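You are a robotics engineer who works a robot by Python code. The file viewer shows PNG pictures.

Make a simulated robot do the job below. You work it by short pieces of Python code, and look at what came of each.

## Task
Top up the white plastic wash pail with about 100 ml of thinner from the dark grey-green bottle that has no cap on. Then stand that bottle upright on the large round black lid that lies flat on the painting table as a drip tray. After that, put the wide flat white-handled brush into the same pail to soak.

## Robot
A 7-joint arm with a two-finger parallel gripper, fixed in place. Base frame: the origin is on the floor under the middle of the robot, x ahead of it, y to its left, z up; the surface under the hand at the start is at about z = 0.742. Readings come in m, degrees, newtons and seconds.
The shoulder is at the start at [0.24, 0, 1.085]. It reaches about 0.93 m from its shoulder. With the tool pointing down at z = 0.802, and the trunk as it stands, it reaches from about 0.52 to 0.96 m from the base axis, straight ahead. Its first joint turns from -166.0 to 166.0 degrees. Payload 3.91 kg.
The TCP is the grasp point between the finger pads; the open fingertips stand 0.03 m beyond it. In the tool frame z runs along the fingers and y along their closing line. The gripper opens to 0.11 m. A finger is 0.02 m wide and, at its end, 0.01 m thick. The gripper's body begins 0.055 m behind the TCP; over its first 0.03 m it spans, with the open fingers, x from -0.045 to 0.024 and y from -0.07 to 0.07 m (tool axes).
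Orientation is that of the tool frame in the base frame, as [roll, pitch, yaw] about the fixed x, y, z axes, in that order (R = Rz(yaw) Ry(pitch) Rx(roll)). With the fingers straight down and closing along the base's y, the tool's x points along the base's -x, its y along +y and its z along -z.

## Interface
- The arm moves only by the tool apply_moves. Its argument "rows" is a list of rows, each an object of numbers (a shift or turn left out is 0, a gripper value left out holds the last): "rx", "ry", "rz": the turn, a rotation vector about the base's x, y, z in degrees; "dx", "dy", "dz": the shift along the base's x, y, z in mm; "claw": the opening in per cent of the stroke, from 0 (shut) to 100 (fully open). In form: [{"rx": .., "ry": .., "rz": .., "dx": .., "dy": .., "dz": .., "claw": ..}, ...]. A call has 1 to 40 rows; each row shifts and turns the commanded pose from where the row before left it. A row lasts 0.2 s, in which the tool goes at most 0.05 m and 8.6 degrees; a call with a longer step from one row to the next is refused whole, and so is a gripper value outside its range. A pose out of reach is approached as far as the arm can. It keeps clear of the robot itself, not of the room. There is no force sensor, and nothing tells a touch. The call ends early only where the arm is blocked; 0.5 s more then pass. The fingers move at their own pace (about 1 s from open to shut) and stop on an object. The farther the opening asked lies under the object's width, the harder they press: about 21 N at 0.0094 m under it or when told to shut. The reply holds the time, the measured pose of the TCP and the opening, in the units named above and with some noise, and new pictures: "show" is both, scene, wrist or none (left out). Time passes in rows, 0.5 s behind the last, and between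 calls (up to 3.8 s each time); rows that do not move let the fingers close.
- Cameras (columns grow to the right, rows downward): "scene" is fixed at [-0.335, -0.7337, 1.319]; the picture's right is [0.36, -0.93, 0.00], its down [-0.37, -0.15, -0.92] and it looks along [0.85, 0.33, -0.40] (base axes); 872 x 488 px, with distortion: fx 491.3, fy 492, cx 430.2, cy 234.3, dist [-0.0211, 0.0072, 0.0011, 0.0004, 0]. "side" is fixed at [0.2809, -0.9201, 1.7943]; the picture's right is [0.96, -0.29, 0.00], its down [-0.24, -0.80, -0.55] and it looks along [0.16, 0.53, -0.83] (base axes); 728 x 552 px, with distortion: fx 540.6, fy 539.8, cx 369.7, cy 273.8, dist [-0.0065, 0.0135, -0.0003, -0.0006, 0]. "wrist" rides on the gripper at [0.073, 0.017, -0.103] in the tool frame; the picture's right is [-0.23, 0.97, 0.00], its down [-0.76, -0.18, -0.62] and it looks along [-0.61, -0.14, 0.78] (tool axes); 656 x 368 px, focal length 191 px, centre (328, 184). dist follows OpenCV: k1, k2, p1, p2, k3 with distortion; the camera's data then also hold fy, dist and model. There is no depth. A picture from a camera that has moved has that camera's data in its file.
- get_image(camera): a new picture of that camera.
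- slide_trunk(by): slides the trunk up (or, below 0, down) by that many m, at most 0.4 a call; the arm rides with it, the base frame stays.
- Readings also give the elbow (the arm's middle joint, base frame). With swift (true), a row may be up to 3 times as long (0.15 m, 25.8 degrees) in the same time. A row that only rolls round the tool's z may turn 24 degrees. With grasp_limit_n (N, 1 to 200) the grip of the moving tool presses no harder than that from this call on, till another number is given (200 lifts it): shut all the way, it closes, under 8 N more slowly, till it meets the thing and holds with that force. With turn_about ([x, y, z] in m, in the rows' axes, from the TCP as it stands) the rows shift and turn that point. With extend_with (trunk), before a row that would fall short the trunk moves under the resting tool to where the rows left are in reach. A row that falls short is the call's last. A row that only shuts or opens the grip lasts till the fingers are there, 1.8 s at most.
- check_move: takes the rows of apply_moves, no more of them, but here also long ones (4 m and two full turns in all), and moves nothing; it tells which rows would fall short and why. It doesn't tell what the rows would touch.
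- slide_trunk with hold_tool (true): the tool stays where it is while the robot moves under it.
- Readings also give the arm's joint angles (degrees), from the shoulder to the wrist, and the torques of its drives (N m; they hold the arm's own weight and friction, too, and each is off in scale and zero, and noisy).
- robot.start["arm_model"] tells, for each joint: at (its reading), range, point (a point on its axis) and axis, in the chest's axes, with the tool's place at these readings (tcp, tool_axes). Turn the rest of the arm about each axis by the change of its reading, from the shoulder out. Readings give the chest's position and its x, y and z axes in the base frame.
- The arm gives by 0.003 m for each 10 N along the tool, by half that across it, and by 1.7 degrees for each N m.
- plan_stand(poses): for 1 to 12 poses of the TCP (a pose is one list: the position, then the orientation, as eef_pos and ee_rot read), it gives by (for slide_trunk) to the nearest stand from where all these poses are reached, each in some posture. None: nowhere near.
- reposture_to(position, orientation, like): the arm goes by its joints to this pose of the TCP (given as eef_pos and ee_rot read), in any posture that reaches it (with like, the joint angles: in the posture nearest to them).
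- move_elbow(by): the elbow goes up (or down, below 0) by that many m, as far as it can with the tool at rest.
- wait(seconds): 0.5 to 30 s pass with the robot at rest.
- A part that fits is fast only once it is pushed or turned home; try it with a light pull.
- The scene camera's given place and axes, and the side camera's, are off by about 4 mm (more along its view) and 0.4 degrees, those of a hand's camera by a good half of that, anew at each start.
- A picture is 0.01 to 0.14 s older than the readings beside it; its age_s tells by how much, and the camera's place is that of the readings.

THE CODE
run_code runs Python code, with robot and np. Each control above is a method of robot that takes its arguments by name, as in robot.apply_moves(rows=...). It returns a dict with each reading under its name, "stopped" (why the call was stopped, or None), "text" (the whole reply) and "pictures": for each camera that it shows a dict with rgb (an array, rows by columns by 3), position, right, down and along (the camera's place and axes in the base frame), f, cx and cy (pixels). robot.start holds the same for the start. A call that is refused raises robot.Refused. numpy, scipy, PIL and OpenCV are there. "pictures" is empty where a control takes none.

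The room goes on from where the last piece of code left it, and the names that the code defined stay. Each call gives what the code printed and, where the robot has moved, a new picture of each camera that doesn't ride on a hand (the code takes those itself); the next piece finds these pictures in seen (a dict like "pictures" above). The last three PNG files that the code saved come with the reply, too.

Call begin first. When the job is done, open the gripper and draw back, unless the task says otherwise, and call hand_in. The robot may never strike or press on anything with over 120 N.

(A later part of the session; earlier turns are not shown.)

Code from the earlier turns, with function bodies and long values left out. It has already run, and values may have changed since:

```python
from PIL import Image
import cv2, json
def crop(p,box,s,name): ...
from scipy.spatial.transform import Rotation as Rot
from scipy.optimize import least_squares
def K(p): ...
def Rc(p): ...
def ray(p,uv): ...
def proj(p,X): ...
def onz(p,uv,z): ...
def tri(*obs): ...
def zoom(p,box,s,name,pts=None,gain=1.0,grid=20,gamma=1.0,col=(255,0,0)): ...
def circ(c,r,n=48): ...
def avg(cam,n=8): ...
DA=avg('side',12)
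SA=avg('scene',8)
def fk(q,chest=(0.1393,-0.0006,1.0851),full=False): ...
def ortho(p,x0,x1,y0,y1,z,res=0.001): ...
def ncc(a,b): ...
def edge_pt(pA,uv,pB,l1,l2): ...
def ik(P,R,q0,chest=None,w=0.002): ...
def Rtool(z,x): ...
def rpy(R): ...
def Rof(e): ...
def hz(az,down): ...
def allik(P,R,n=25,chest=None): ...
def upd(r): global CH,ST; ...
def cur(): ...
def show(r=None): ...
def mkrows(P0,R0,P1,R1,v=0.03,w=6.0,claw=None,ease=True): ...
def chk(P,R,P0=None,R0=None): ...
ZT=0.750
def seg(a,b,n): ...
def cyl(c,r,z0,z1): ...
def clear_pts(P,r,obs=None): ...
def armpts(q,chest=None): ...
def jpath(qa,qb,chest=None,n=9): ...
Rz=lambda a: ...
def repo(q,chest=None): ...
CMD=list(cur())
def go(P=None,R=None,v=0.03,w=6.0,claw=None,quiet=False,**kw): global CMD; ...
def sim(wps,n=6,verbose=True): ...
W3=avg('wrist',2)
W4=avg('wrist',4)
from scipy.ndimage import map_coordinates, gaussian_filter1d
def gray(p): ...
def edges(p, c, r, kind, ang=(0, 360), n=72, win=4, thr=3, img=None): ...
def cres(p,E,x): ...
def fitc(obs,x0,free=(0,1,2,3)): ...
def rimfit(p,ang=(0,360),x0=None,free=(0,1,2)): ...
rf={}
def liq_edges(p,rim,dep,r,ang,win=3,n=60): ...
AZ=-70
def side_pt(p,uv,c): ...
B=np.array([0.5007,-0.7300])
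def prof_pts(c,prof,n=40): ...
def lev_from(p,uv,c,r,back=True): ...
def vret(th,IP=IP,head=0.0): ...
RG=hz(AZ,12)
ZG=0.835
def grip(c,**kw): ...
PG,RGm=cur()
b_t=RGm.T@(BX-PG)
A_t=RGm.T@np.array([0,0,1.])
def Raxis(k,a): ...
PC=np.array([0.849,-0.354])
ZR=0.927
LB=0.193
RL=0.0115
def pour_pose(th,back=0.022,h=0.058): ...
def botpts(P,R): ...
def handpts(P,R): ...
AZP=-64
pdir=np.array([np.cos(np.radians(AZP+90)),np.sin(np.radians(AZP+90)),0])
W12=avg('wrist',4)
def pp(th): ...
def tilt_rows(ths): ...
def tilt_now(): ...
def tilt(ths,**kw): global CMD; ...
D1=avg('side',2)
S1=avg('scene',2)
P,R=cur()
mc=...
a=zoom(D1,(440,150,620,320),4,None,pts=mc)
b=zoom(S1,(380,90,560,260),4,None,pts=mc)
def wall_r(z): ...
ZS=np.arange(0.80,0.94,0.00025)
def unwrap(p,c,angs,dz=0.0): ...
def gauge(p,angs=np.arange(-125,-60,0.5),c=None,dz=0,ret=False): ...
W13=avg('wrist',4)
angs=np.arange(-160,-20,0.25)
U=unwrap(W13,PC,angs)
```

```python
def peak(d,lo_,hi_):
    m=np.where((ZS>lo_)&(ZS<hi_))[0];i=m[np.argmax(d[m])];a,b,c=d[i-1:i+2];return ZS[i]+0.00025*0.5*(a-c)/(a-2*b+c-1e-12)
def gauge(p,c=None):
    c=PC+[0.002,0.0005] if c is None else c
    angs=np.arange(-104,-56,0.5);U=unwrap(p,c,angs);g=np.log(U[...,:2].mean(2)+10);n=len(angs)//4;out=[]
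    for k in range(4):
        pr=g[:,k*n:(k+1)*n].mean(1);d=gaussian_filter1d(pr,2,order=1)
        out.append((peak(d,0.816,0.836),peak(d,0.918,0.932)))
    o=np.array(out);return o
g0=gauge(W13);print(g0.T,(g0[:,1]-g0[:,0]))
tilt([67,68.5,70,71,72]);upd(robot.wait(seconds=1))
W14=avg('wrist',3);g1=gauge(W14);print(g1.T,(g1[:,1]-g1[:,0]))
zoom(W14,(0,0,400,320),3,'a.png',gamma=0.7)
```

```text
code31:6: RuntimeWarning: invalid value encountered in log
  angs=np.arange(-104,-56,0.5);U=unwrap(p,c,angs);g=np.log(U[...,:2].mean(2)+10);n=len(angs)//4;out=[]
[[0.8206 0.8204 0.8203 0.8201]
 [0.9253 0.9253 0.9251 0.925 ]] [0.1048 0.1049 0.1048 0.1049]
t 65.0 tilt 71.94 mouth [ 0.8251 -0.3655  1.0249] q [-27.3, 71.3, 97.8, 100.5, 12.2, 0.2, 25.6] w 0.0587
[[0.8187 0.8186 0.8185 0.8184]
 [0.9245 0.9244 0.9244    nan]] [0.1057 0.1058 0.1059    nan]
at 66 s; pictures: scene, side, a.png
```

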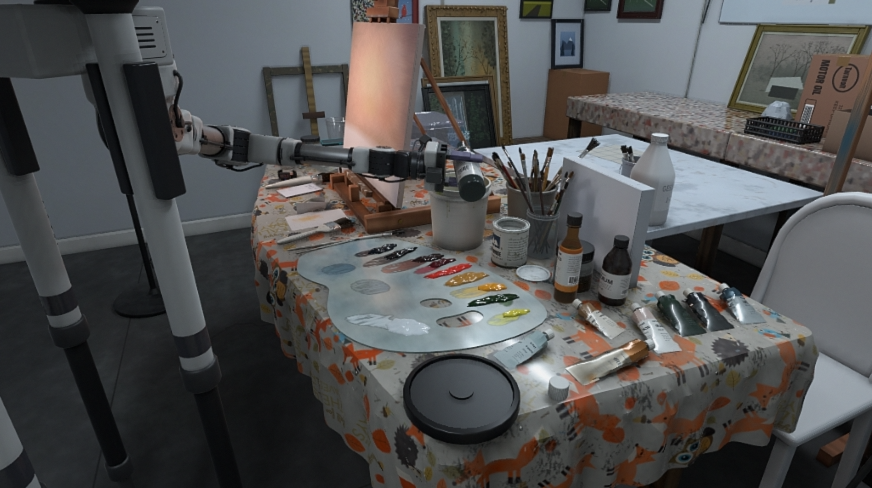

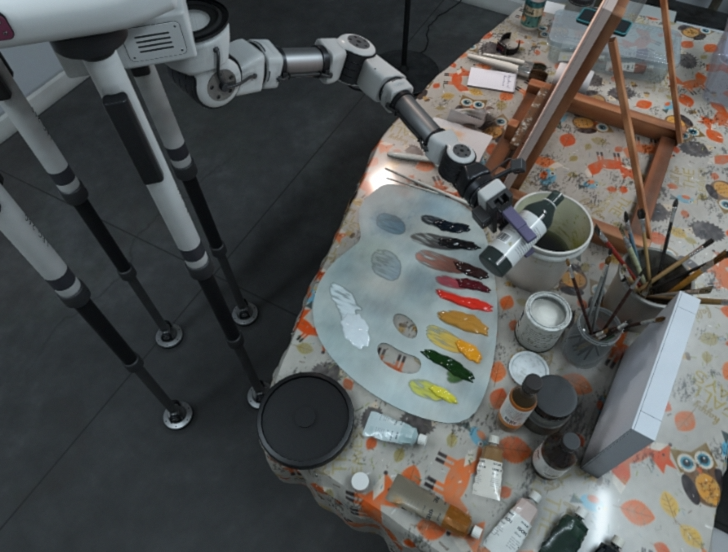

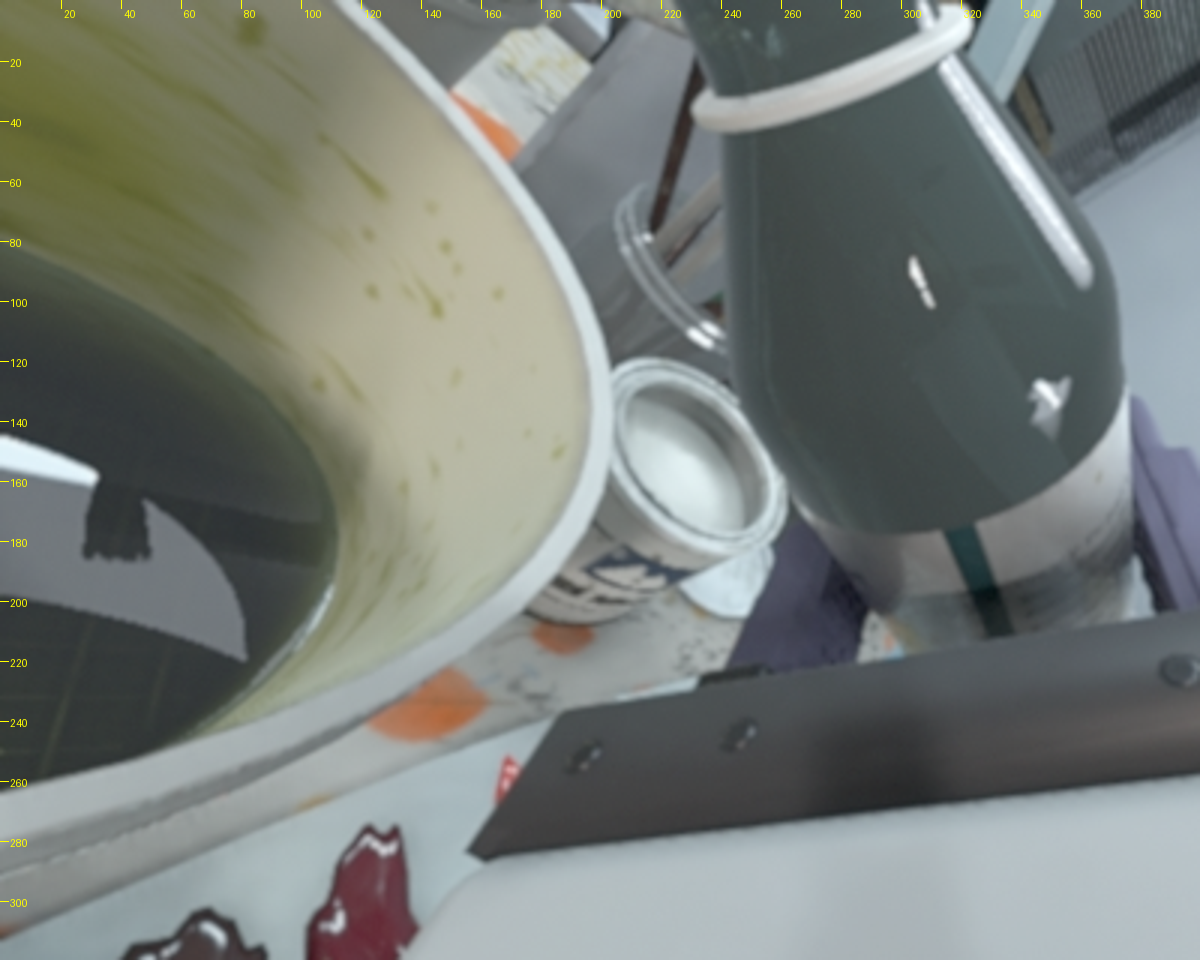

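```python
GA=np.arange(-125,-60,0.25);GC=PC+[0.002,0.0005]
def feat(U):
    f=np.log(np.clip(U[...,2],0,255)+15)-np.log(np.clip(U[...,1],0,255)+15);return (cv2.GaussianBlur(f,(0,0),1.5)-cv2.GaussianBlur(f,(0,0),10)).astype(np.float32)
U0=unwrap(W13,GC,GA);F0=feat(U0)
i0,i1=np.searchsorted(ZS,[0.834,0.858]);j0,j1=np.searchsorted(GA,[-116,-78])
def gauge2(p):
    U=unwrap(p,GC,GA);F=feat(U)
    m=cv2.matchTemplate(F[i0-30:i1+30,j0-20:j1+20],F0[i0:i1,j0:j1],cv2.TM_CCOEFF_NORMED);i,j=np.unravel_index(m.argmax(),m.shape)
    di=i-30
    if 0<i<60: a,b,c=m[i-1:i+2,j];di+=0.5*(a-c)/(a-2*b+c)
    g=np.log(np.clip(U[...,:2].mean(2),0,255)+10);k0,k1=np.searchsorted(GA,[-104,-76])
    d=gaussian_filter1d(g[:,k0+j-20:k1+j-20].mean(1),2,order=1);sh=di*0.00025
    return peak(d,0.817+sh,0.834+sh)-sh,m.max(),sh
L0=gauge2(W13)[0];AREA=np.pi*0.069**2
def ml(p):
    z,q,sh=gauge2(p);return round((z-L0)*AREA*1e6,1),round(float(q),2),round(sh*1e3,2)
print(L0,ml(W13),ml(W14))
LOG=[]
def watch(n,stop=85,rows=1):
    for i in range(n):
        r=upd(robot.apply_moves(rows=[{'dx':0}]*rows,show='wrist'));p=r['pictures']['wrist'];m=ml(p);LOG.append((r['time'],tilt_now(),m,p));print(r['time'],tilt_now().round(2),m)
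        if m[0]>stop and m[1]>0.6: return True
    return False
assert abs(ml(W14)[0])<8
tilt([73.5,75.5,77.5,79,80])
watch(2,70)
D2=robot.get_image(camera='side')['pictures']['side']
watch(3,70)
tilt([78,75,72,69,67,66]);upd(robot.wait(seconds=1.5))
W15=avg('wrist',3);print('settled',ml(W15))
ims=[zoom(l[3],(0,0,330,280),2,None,gamma=0.7,grid=0) for l in(LOG[0],LOG[-1])]
Image.fromarray(np.hstack(ims)).save('a.png')
zoom(D2,(480,160,620,290),6,'b.png',gamma=0.8)
Image.fromarray(np.clip(np.hstack([U0,unwrap(W15,GC,GA)])[:300][::-1]*1.5,0,255).astype(np.uint8)).resize((1300,750)).save('c.png')
```

```text
0.8204539887659571 (np.float64(0.0), 1.0, np.float64(-0.0)) (np.float64(-2.8), 0.98, np.float64(-1.63))
t 67.6 tilt 80.01 mouth [ 0.8263 -0.3655  1.0135] q [-27.6, 69.4, 96.7, 100.6, 9.1, 1.0, 22.4] w 0.0587
68.1 80.01 (np.float64(4.8), 0.96, np.float64(-2.11))
70.9 80.01 (np.float64(24.8), 0.96, np.float64(-2.07))
72.5 80.01 (np.float64(29.3), 0.96, np.float64(-2.11))
74.2 80.01 (np.float64(33.3), 0.96, np.float64(-2.14))
76.1 80.01 (np.float64(37.0), 0.96, np.float64(-2.11))
t 78.7 tilt 66.17 mouth [ 0.8191 -0.3694  1.0347] q [-27.1, 72.8, 98.8, 101.4, 14.4, -1.3, 27.6] w 0.0587
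settled (np.float64(44.0), 0.98, np.float64(-0.04))
at 80 s; pictures: scene, side, a.png, b.png, c.png
```

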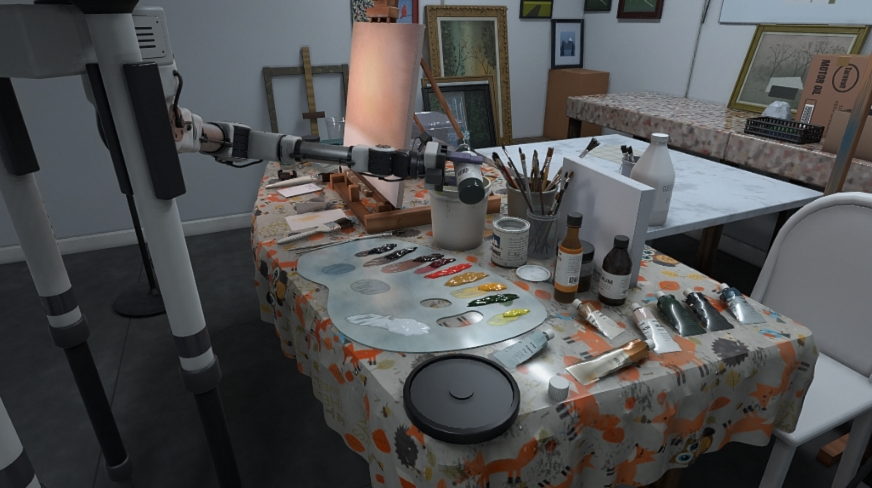

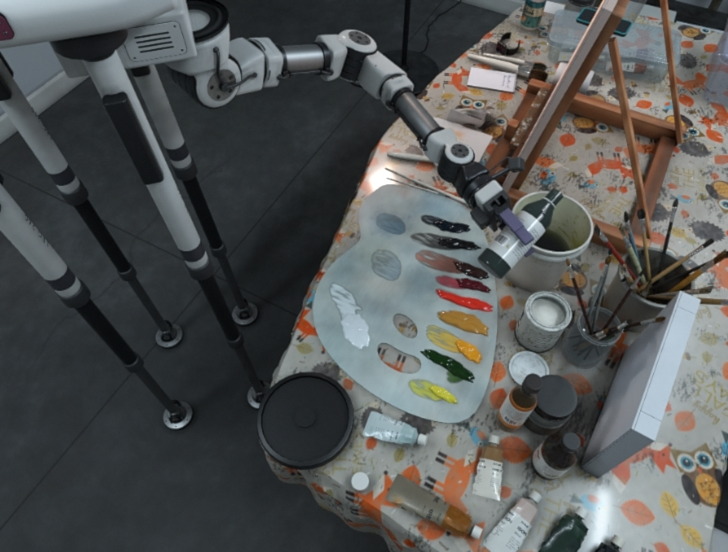

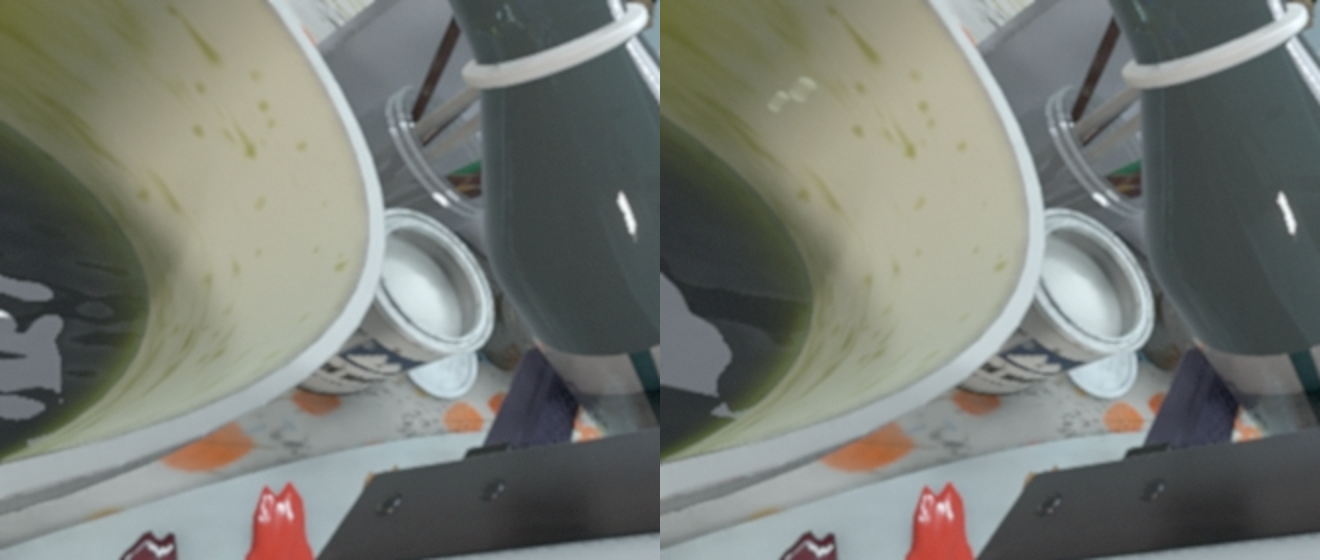

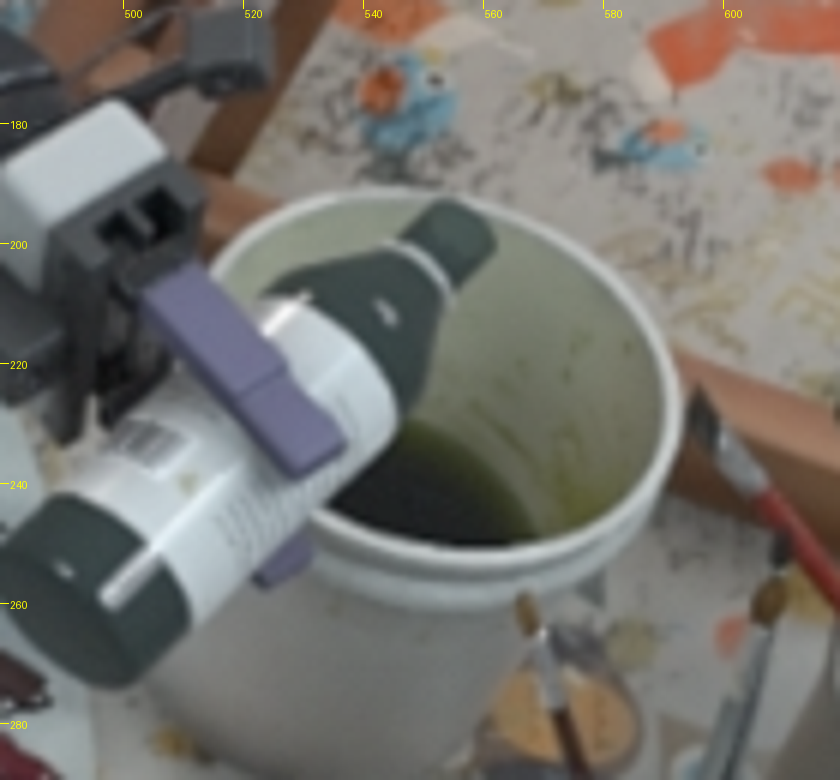

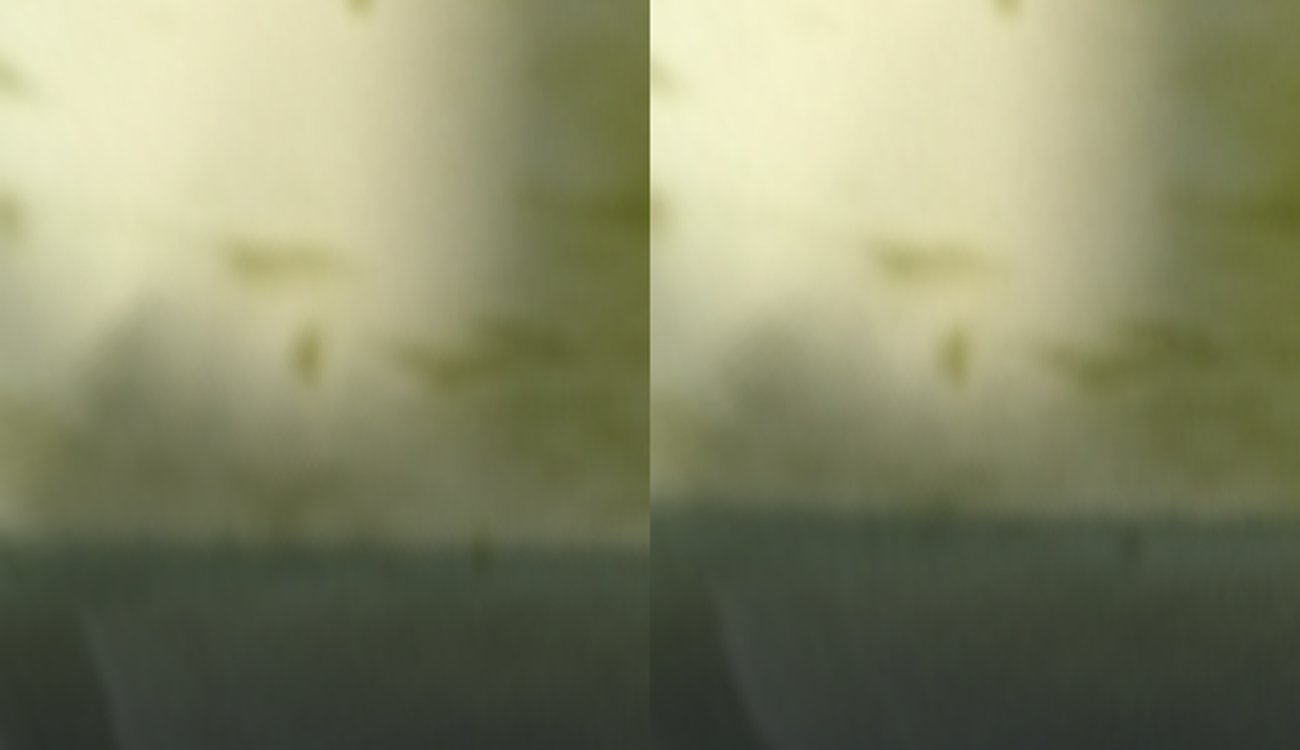

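```python
tilt([68,71,74,77,79.5,81.5,83,83.6])
n0=len(LOG)
watch(9,88)
tilt([81.5,78,75,72,69,67,66]);upd(robot.wait(seconds=2))
W16=avg('wrist',3);print('settled',ml(W16))
ims=[zoom(l[3],(0,0,330,280),2,None,gamma=0.7,grid=0) for l in(LOG[n0],LOG[n0+1])]
Image.fromarray(np.hstack(ims)).save('a.png')
Image.fromarray(np.clip(np.hstack([U0,unwrap(W16,GC,GA)])[:300][::-1]*1.5,0,255).astype(np.uint8)).resize((1300,750)).save('c.png')
```

```text
t 82.3 tilt 83.93 mouth [ 0.8271 -0.3653  1.0084] q [-27.7, 68.5, 96.1, 100.4, 7.7, 1.8, 20.7] w 0.0587
82.9 83.93 (np.float64(53.6), 0.96, np.float64(-1.54))
83.8 83.93 (np.float64(62.9), 0.97, np.float64(-1.54))
85.6 83.93 (np.float64(77.8), 0.97, np.float64(-1.51))
86.4 83.93 (np.float64(84.2), 0.96, np.float64(-1.51))
88.3 83.93 (np.float64(89.6), 0.97, np.float64(-1.5))
t 90.6 tilt 66.13 mouth [ 0.8196 -0.3694  1.033 ] q [-27.1, 72.3, 98.5, 101.0, 14.9, -1.0, 27.7] w 0.0585
settled (np.float64(100.3), 0.98, np.float64(-1.79))
at 93 s; pictures: scene, side, a.png, c.png
```

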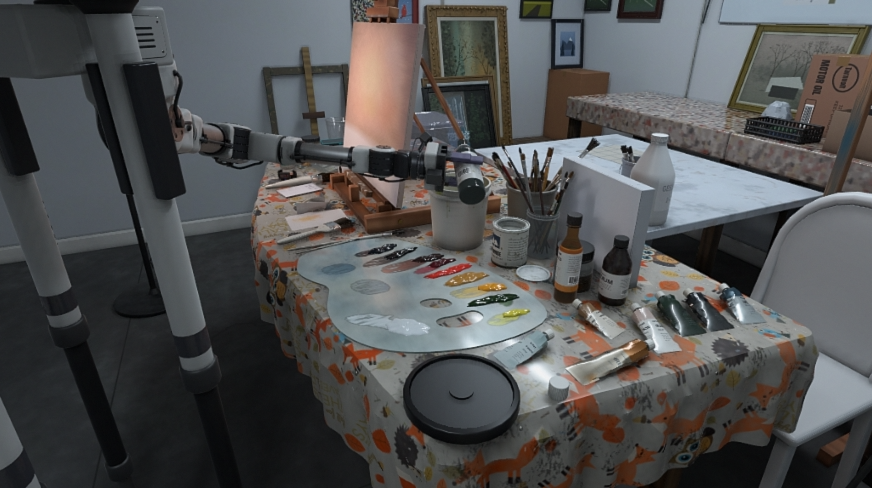

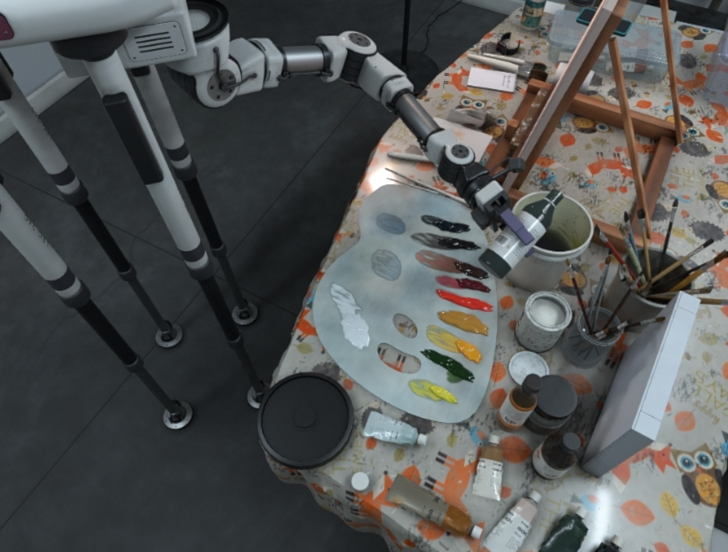

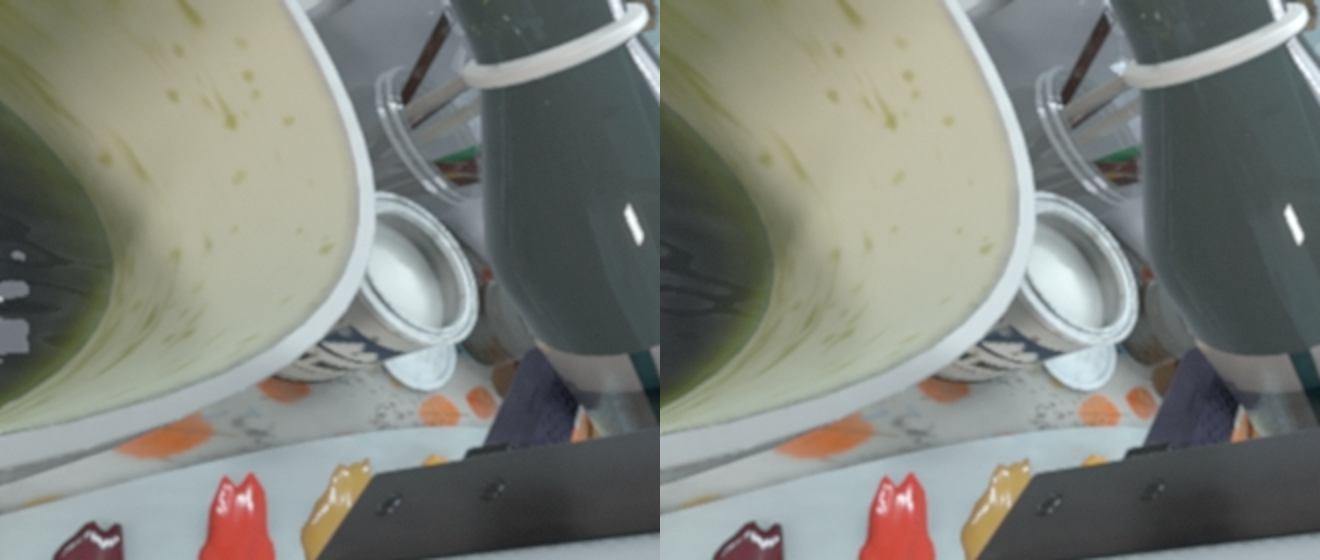

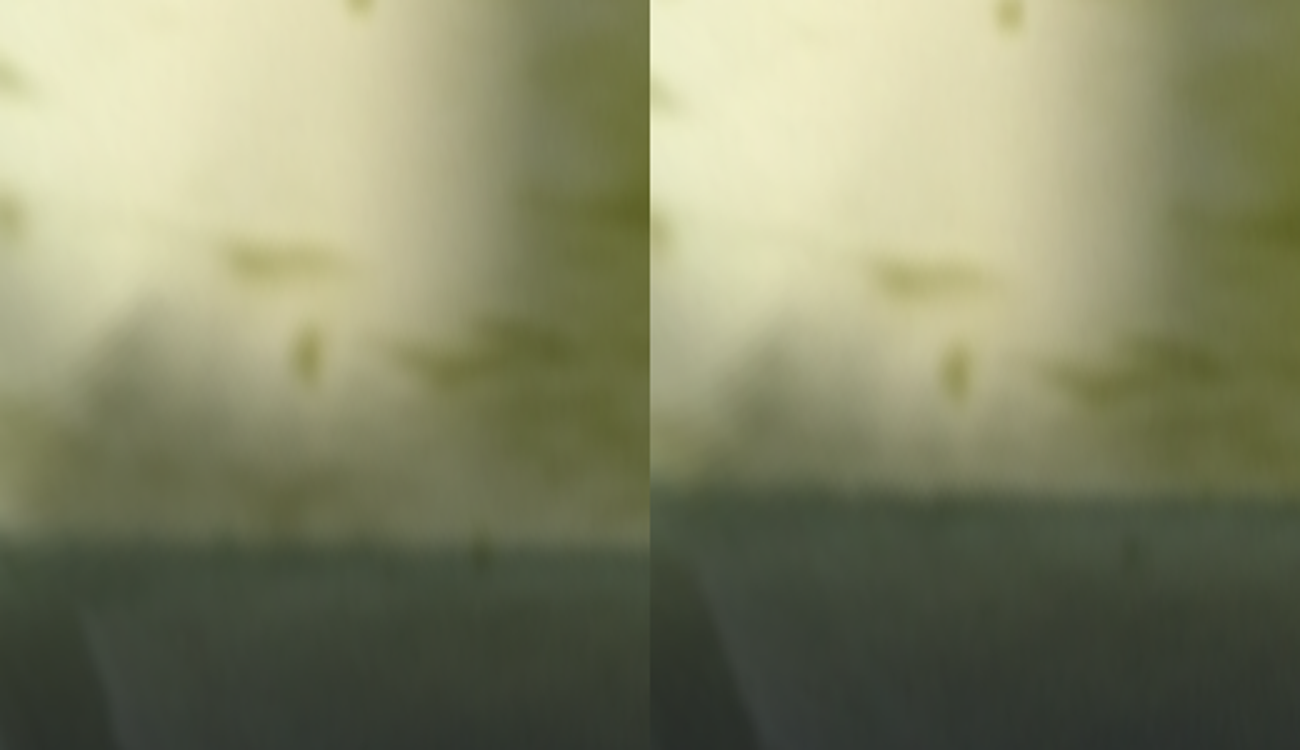

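```python
tilt([65,63]+list(np.arange(60,5,-4))+[4,2,0.5,0]);upd(robot.wait(seconds=2));show()
W17=avg('wrist',6)
P,R=cur();base=P+R@b_t
a=zoom(W12,(220,0,400,220),4,None,gain=3,gamma=1.5);b=zoom(W17,(220,0,400,220),4,None,gain=3,gamma=1.5)
Image.fromarray(np.hstack([a,b])).save('a.png')
hs=np.arange(0.075,0.14,0.0005);t=np.radians(np.linspace(AZP-30,AZP+40,40))
for p in(W12,W17):
    g=gray(p);sc=[]
    for h in hs:
        uv=proj(p,base+np.c_[0.028*np.cos(t),0.028*np.sin(t),np.full(40,h)]);sc.append(np.median(map_coordinates(g,uv.T[::-1],order=1)))
    sc=np.array(sc);d=sc-gaussian_filter1d(sc,5);i=np.argsort(-d)[:4];print(hs[i],d[i])
```

```text
t 96.9 tilt 0.56 mouth [ 0.6926 -0.431   1.1407] q [-16.4, 106.0, 115.0, 114.0, 21.1, -31.5, 52.8] w 0.0585
t 98.9 pos [0.6926, -0.432, 1.0332] rot [-179.0, -78.0, -65.1] w 0.0585 stop None
  q [-16.3, 106.1, 115.1, 114.0, 21.1, -31.7, 53.0] tau [0.17, 12.38, -13.42, -2.26, 0.72, -0.68, -0.14] elb [0.5821, 0.0686, 1.2522] chest [0.1398, 0.0, 1.1619]
[0.126  0.1265 0.1255 0.127 ] [11.9458 10.9022  4.6748  2.3909]
[0.14   0.1395 0.139  0.124 ] [3.2576 2.7958 1.4746 0.7627]
at 99 s; pictures: scene, side, a.png
```

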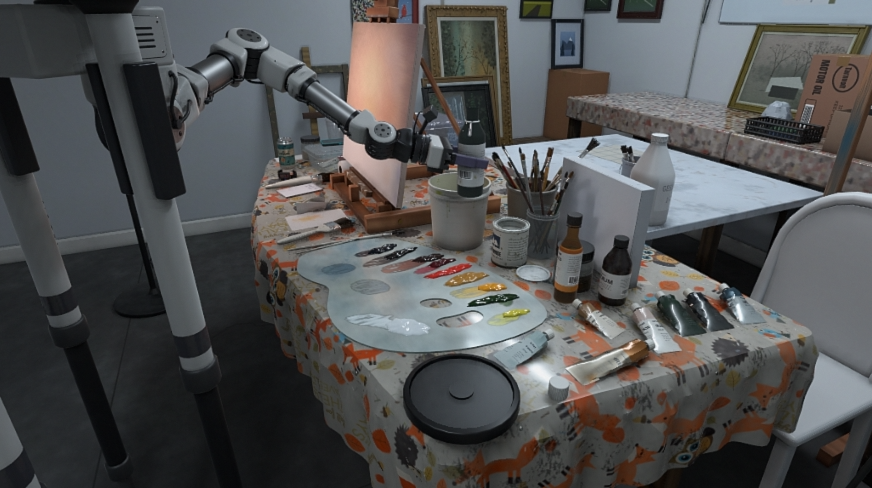

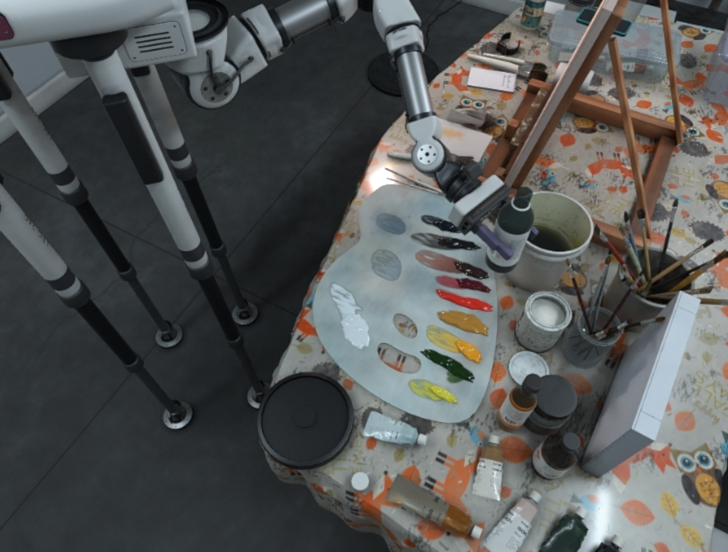

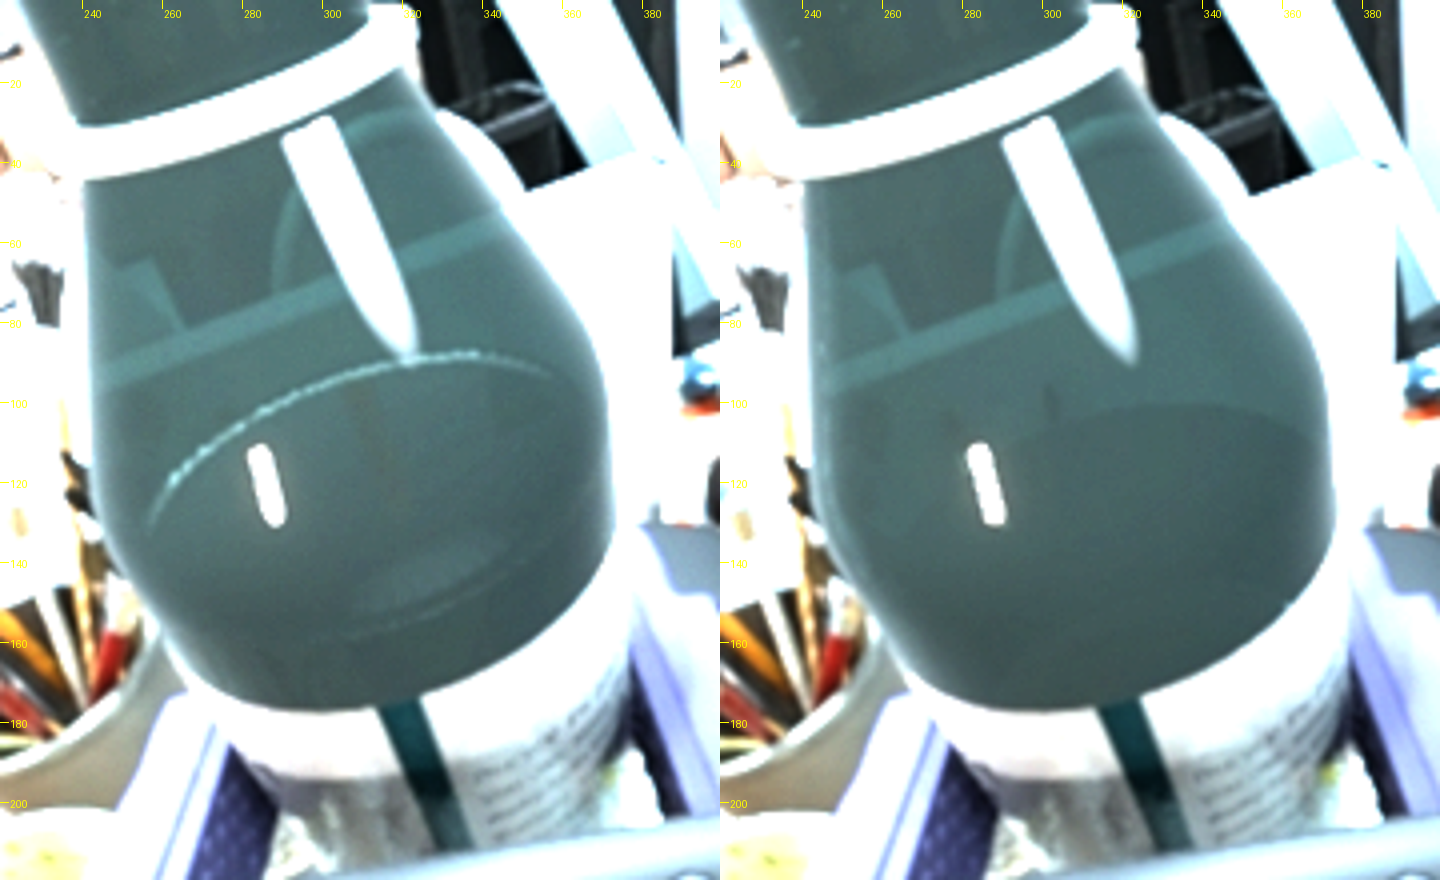

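```python
W17=avg('wrist',12)
g=cv2.GaussianBlur(gray(W17),(0,0),1.0);d=g-cv2.GaussianBlur(g,(0,0),4)
q=dict(W17);q['rgb']=np.repeat(np.clip(128+d*150,0,255).astype(np.uint8)[...,None],3,2)
t=np.radians(np.linspace(AZP-70,AZP+70,15))
zoom(q,(240,80,390,200),6,'a.png',pts=base+np.c_[0.028*np.cos(t),0.028*np.sin(t),np.full(15,0.1262-0.0406)])
DB=avg('side',8)
for p in(DA,DB):
    E=liq_edges(p,rf['DA'],0.102,0.0685,(0,50),win=3.5);print(fitc([(p,E)],np.r_[rf['DA'][:2],0.83,0.0685],(2,)))
# lid
x=np.array([0.2633,-0.5544,0.772,0.094])
def circ_from(p,uvs,z):
    Q=np.array([onz(p,uv,z)[:2] for uv in uvs]);s=least_squares(lambda x:np.linalg.norm(Q-x[:2],axis=1)-x[2],[*Q.mean(0),0.05]);return s.x
for z in(0.76,0.765,0.77,0.775):
    print(z,'side groove',circ_from(DA,[(305,375.5),(261,415),(347.5,413),(275,388),(335,385)],z),'scene',circ_from(SA,[(460,357),(409,390),(513,392),(425,366),(495,366)],z))
print('boss',circ_from(DA,[(294.5,419),(304.5,426.8),(314.5,417)],0.768),circ_from(SA,[(448.8,391),(461,398.7),(473,391)],0.768))
# offsets of the fixed cameras near there (bottle ring, white cap)
print('ring fixed',onz(DA,(464,446),0.9165),onz(SA,(596.3,263),0.9165),'true',PG)
print('cap',tri((W3,(552.5,206.5)),(W4,(600,243))),onz(DA,(360,481),0.772),onz(SA,(558.5,382.5),0.772))
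```

```text
(array([ 0.8401, -0.3601,  0.8285,  0.0685]), [np.float64(0.05)])
(array([ 0.8401, -0.3601,  0.8369,  0.0685]), [np.float64(0.11)])
0.76 side groove [ 0.2611 -0.5465  0.0848] scene [ 0.2781 -0.5495  0.0855]
0.765 side groove [ 0.2612 -0.5483  0.0844] scene [ 0.2726 -0.5511  0.0847]
0.77 side groove [ 0.2613 -0.5501  0.084 ] scene [ 0.2671 -0.5528  0.084 ]
0.775 side groove [ 0.2614 -0.5519  0.0836] scene [ 0.2616 -0.5544  0.0832]
boss [ 0.2609 -0.5518  0.0194] [ 0.2676 -0.552   0.0197]
ring fixed [ 0.4984 -0.7267  0.9165] [ 0.5087 -0.7261  0.9165] true [ 0.5017 -0.7296  0.8352]
cap (array([ 0.3274, -0.7084,  0.765 ]), [array([-0.3,  0.7]), array([ 1. , -0.4])]) [ 0.3301 -0.6983  0.772 ] [ 0.3386 -0.6976  0.772 ]
at 99 s; pictures: a.png
```

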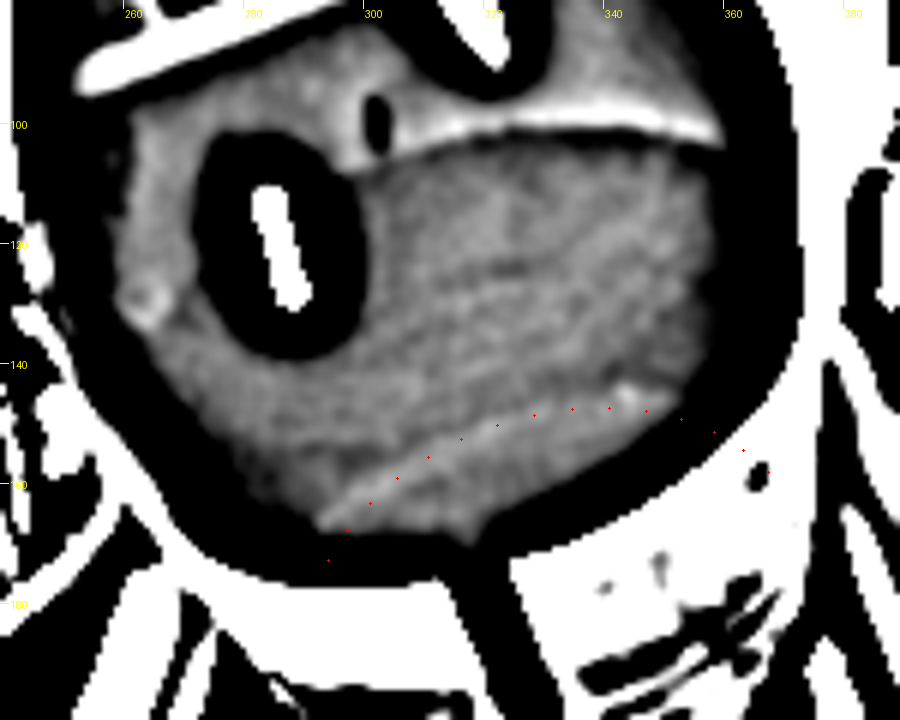

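```python
LC=np.array([0.263,-0.554])
wp=[([0.55,-0.48,1.0],hz(-85,12)),([0.43,-0.47,0.93],hz(-100,12)),([0.38,-0.47,0.90],hz(-105,12)),([*LC,0.90],hz(-110,12)),([*LC,0.851],hz(-110,12)),([*(LC+0.08*np.array([0.342,0.94])),0.87],hz(-110,12))]
sim(wp,n=3)
go(*wp[0],v=0.025,quiet=True);go(*wp[1],v=0.025);W18=avg('wrist',3)
go(*wp[2],v=0.02);W19=avg('wrist',3)
lp=np.vstack([circ([*LC,0.769],0.084),circ([*LC,0.766],0.0195,16)])
zoom(W18,(300,40,656,280),3.5,'a.png',pts=lp,gamma=0.6);zoom(W19,(300,40,656,280),3.5,'b.png',pts=lp,gamma=0.6)
```

```text
sim [ 0.55 -0.48  1.  ] [-11.  98. 114. 120.  33. -25.  55.] 0.0 elb [0.6  0.04 1.2 ] (np.float64(0.071), 'brushes')
sim [ 0.43 -0.47  0.93] [-10.  86. 120. 124.  47. -21.  59.] 0.0 elb [0.6  0.03 1.12] (np.float64(0.133), 'table')
sim [ 0.38 -0.47  0.9 ] [ -7.  81. 123. 124.  50. -21.  61.] 0.0 elb [0.59 0.01 1.09] (np.float64(0.103), 'table')
sim [ 0.263 -0.554  0.9  ] [ 18.  82. 121. 117.  37. -32.  66.] 0.0 elb [ 0.57 -0.14  1.09] (np.float64(0.103), 'table')
sim [ 0.263 -0.554  0.851] [ 17.  75. 123. 112.  45. -30.  65.] 0.0 elb [ 0.56 -0.13  1.05] (np.float64(0.054), 'table')
sim [ 0.2904 -0.4788  0.87  ] [  4.  79. 128. 124.  49. -30.  65.] 0.0 elb [ 0.58 -0.06  1.07] (np.float64(0.06), 'table')
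every row is in reach
t 103.4 pos [0.4296, -0.4705, 0.9301] rot [-179.5, -77.5, -100.9] w 0.0585 stop None
  q [-9.3, 87.9, 119.7, 124.4, 46.0, -21.1, 57.9] tau [0.41, 10.18, -12.52, 1.72, 0.45, -0.66, -0.16] elb [0.5982, 0.0302, 1.1245] chest [0.1411, -0.0004, 1.1548]
  err mm [-0.4 -0.5  0.1] deg [ 0.5 -0.2 -0.4]
t 105.0 pos [0.3818, -0.4709, 0.8986] rot [-180.0, -78.0, -105.2] w 0.0585 stop None
  q [-6.5, 82.6, 122.6, 124.1, 50.2, -21.0, 60.0] tau [0.58, 9.89, -12.07, 2.91, 0.45, -0.63, -0.14] elb [0.5939, 0.0106, 1.0898] chest [0.1412, -0.0004, 1.1547]
  err mm [ 1.8 -0.9 -1.4] deg [ 0.  -0.  -0.2]
at 105 s; pictures: scene, side, a.png, b.png
```

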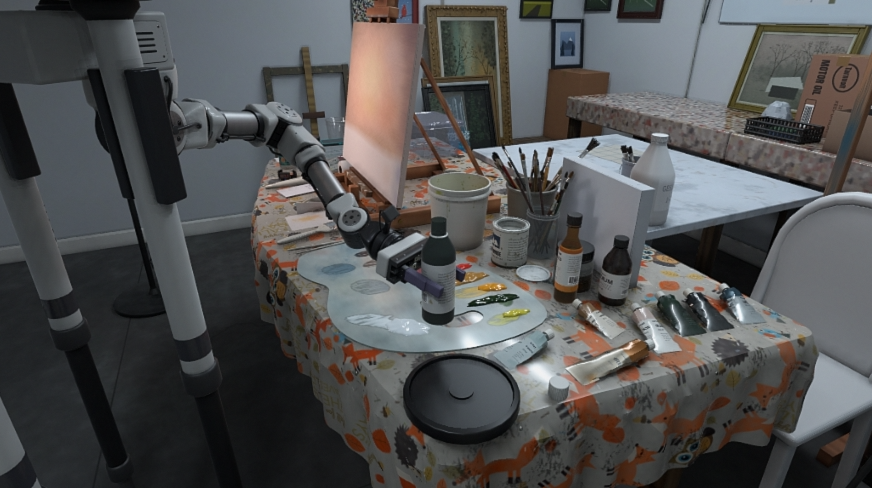

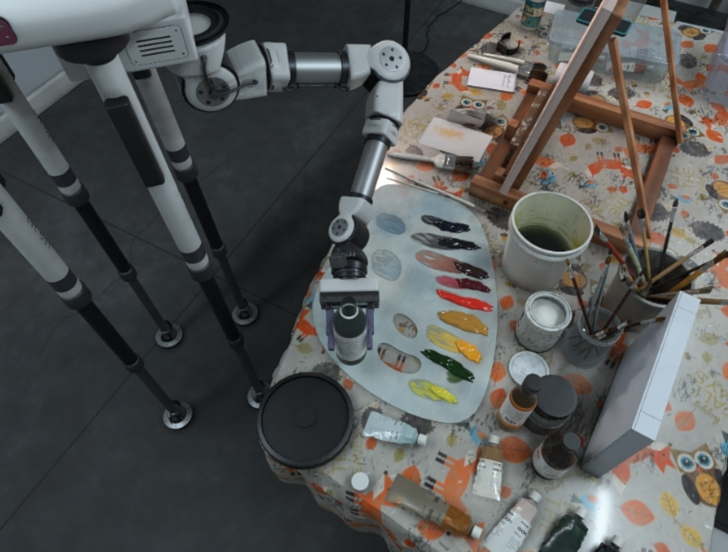

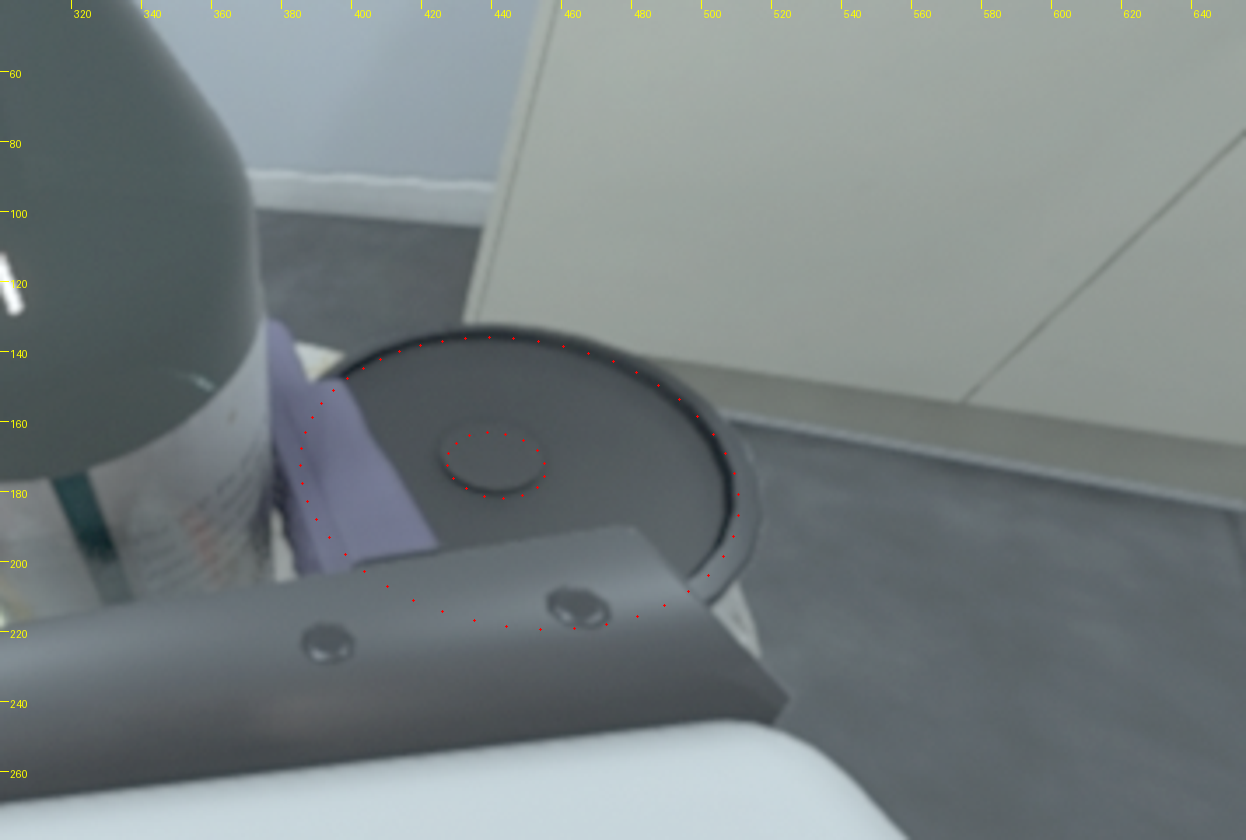

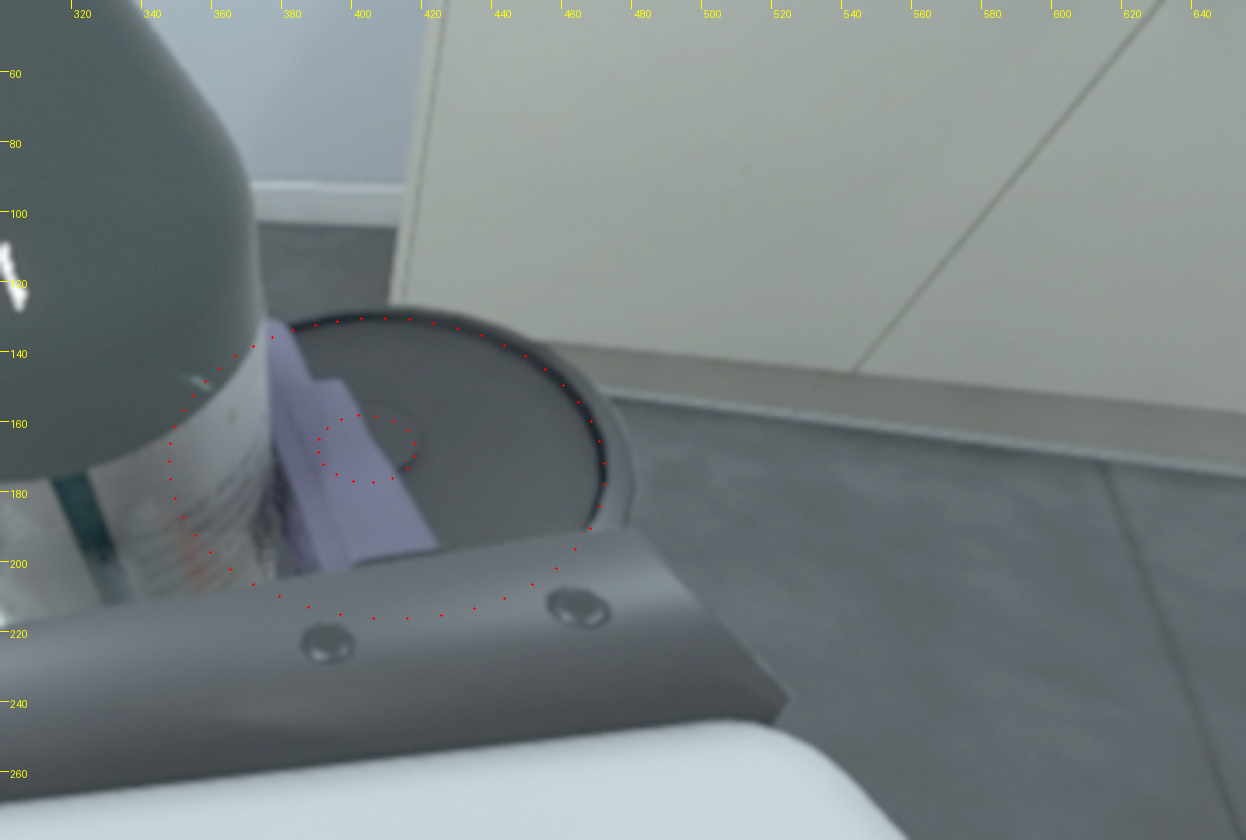

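```python
print(tri((W18,(440.5,170)),(DA,(304.5,416.7)),(SA,(461,391))))
RP=hz(-110,12);LC=np.array([0.2635,-0.5545])
go([*LC,0.90],RP,v=0.02,quiet=True);go([*LC,0.866],RP,v=0.01)
S2=avg('scene',3);D3=avg('side',3);W20=avg('wrist',2)
P,R=cur();print('base',P+R@b_t,'tilt',tilt_now(),R@A_t)
a=zoom(S2,(390,260,540,450),4.5,None,gamma=0.6);b=zoom(D3,(230,320,380,510),4.5,None,gamma=0.6)
Image.fromarray(np.hstack([a,b])).save('a.png')
```

```text
(array([ 0.2627, -0.5538,  0.7711]), [array([1.5, 0. ]), array([0.9, 0.4]), array([ 0. , -0.1])])
t 109.3 pos [0.2642, -0.5555, 0.8664] rot [-179.9, -78.1, -109.9] w 0.0585 stop None
  q [17.5, 77.9, 121.8, 114.0, 41.1, -30.7, 65.4] tau [0.89, 10.24, -12.87, 2.32, 0.78, -0.51, -0.12] elb [0.562, -0.1324, 1.061] chest [0.1412, -0.0004, 1.1547]
  err mm [ 0.7 -1.   0.4] deg [-0.1  0.   0.2]
base [ 0.2638 -0.556   0.7812] tilt 0.42605694447560305 [0.0048 0.0057 1.    ]
at 109 s; pictures: scene, side, a.png
```

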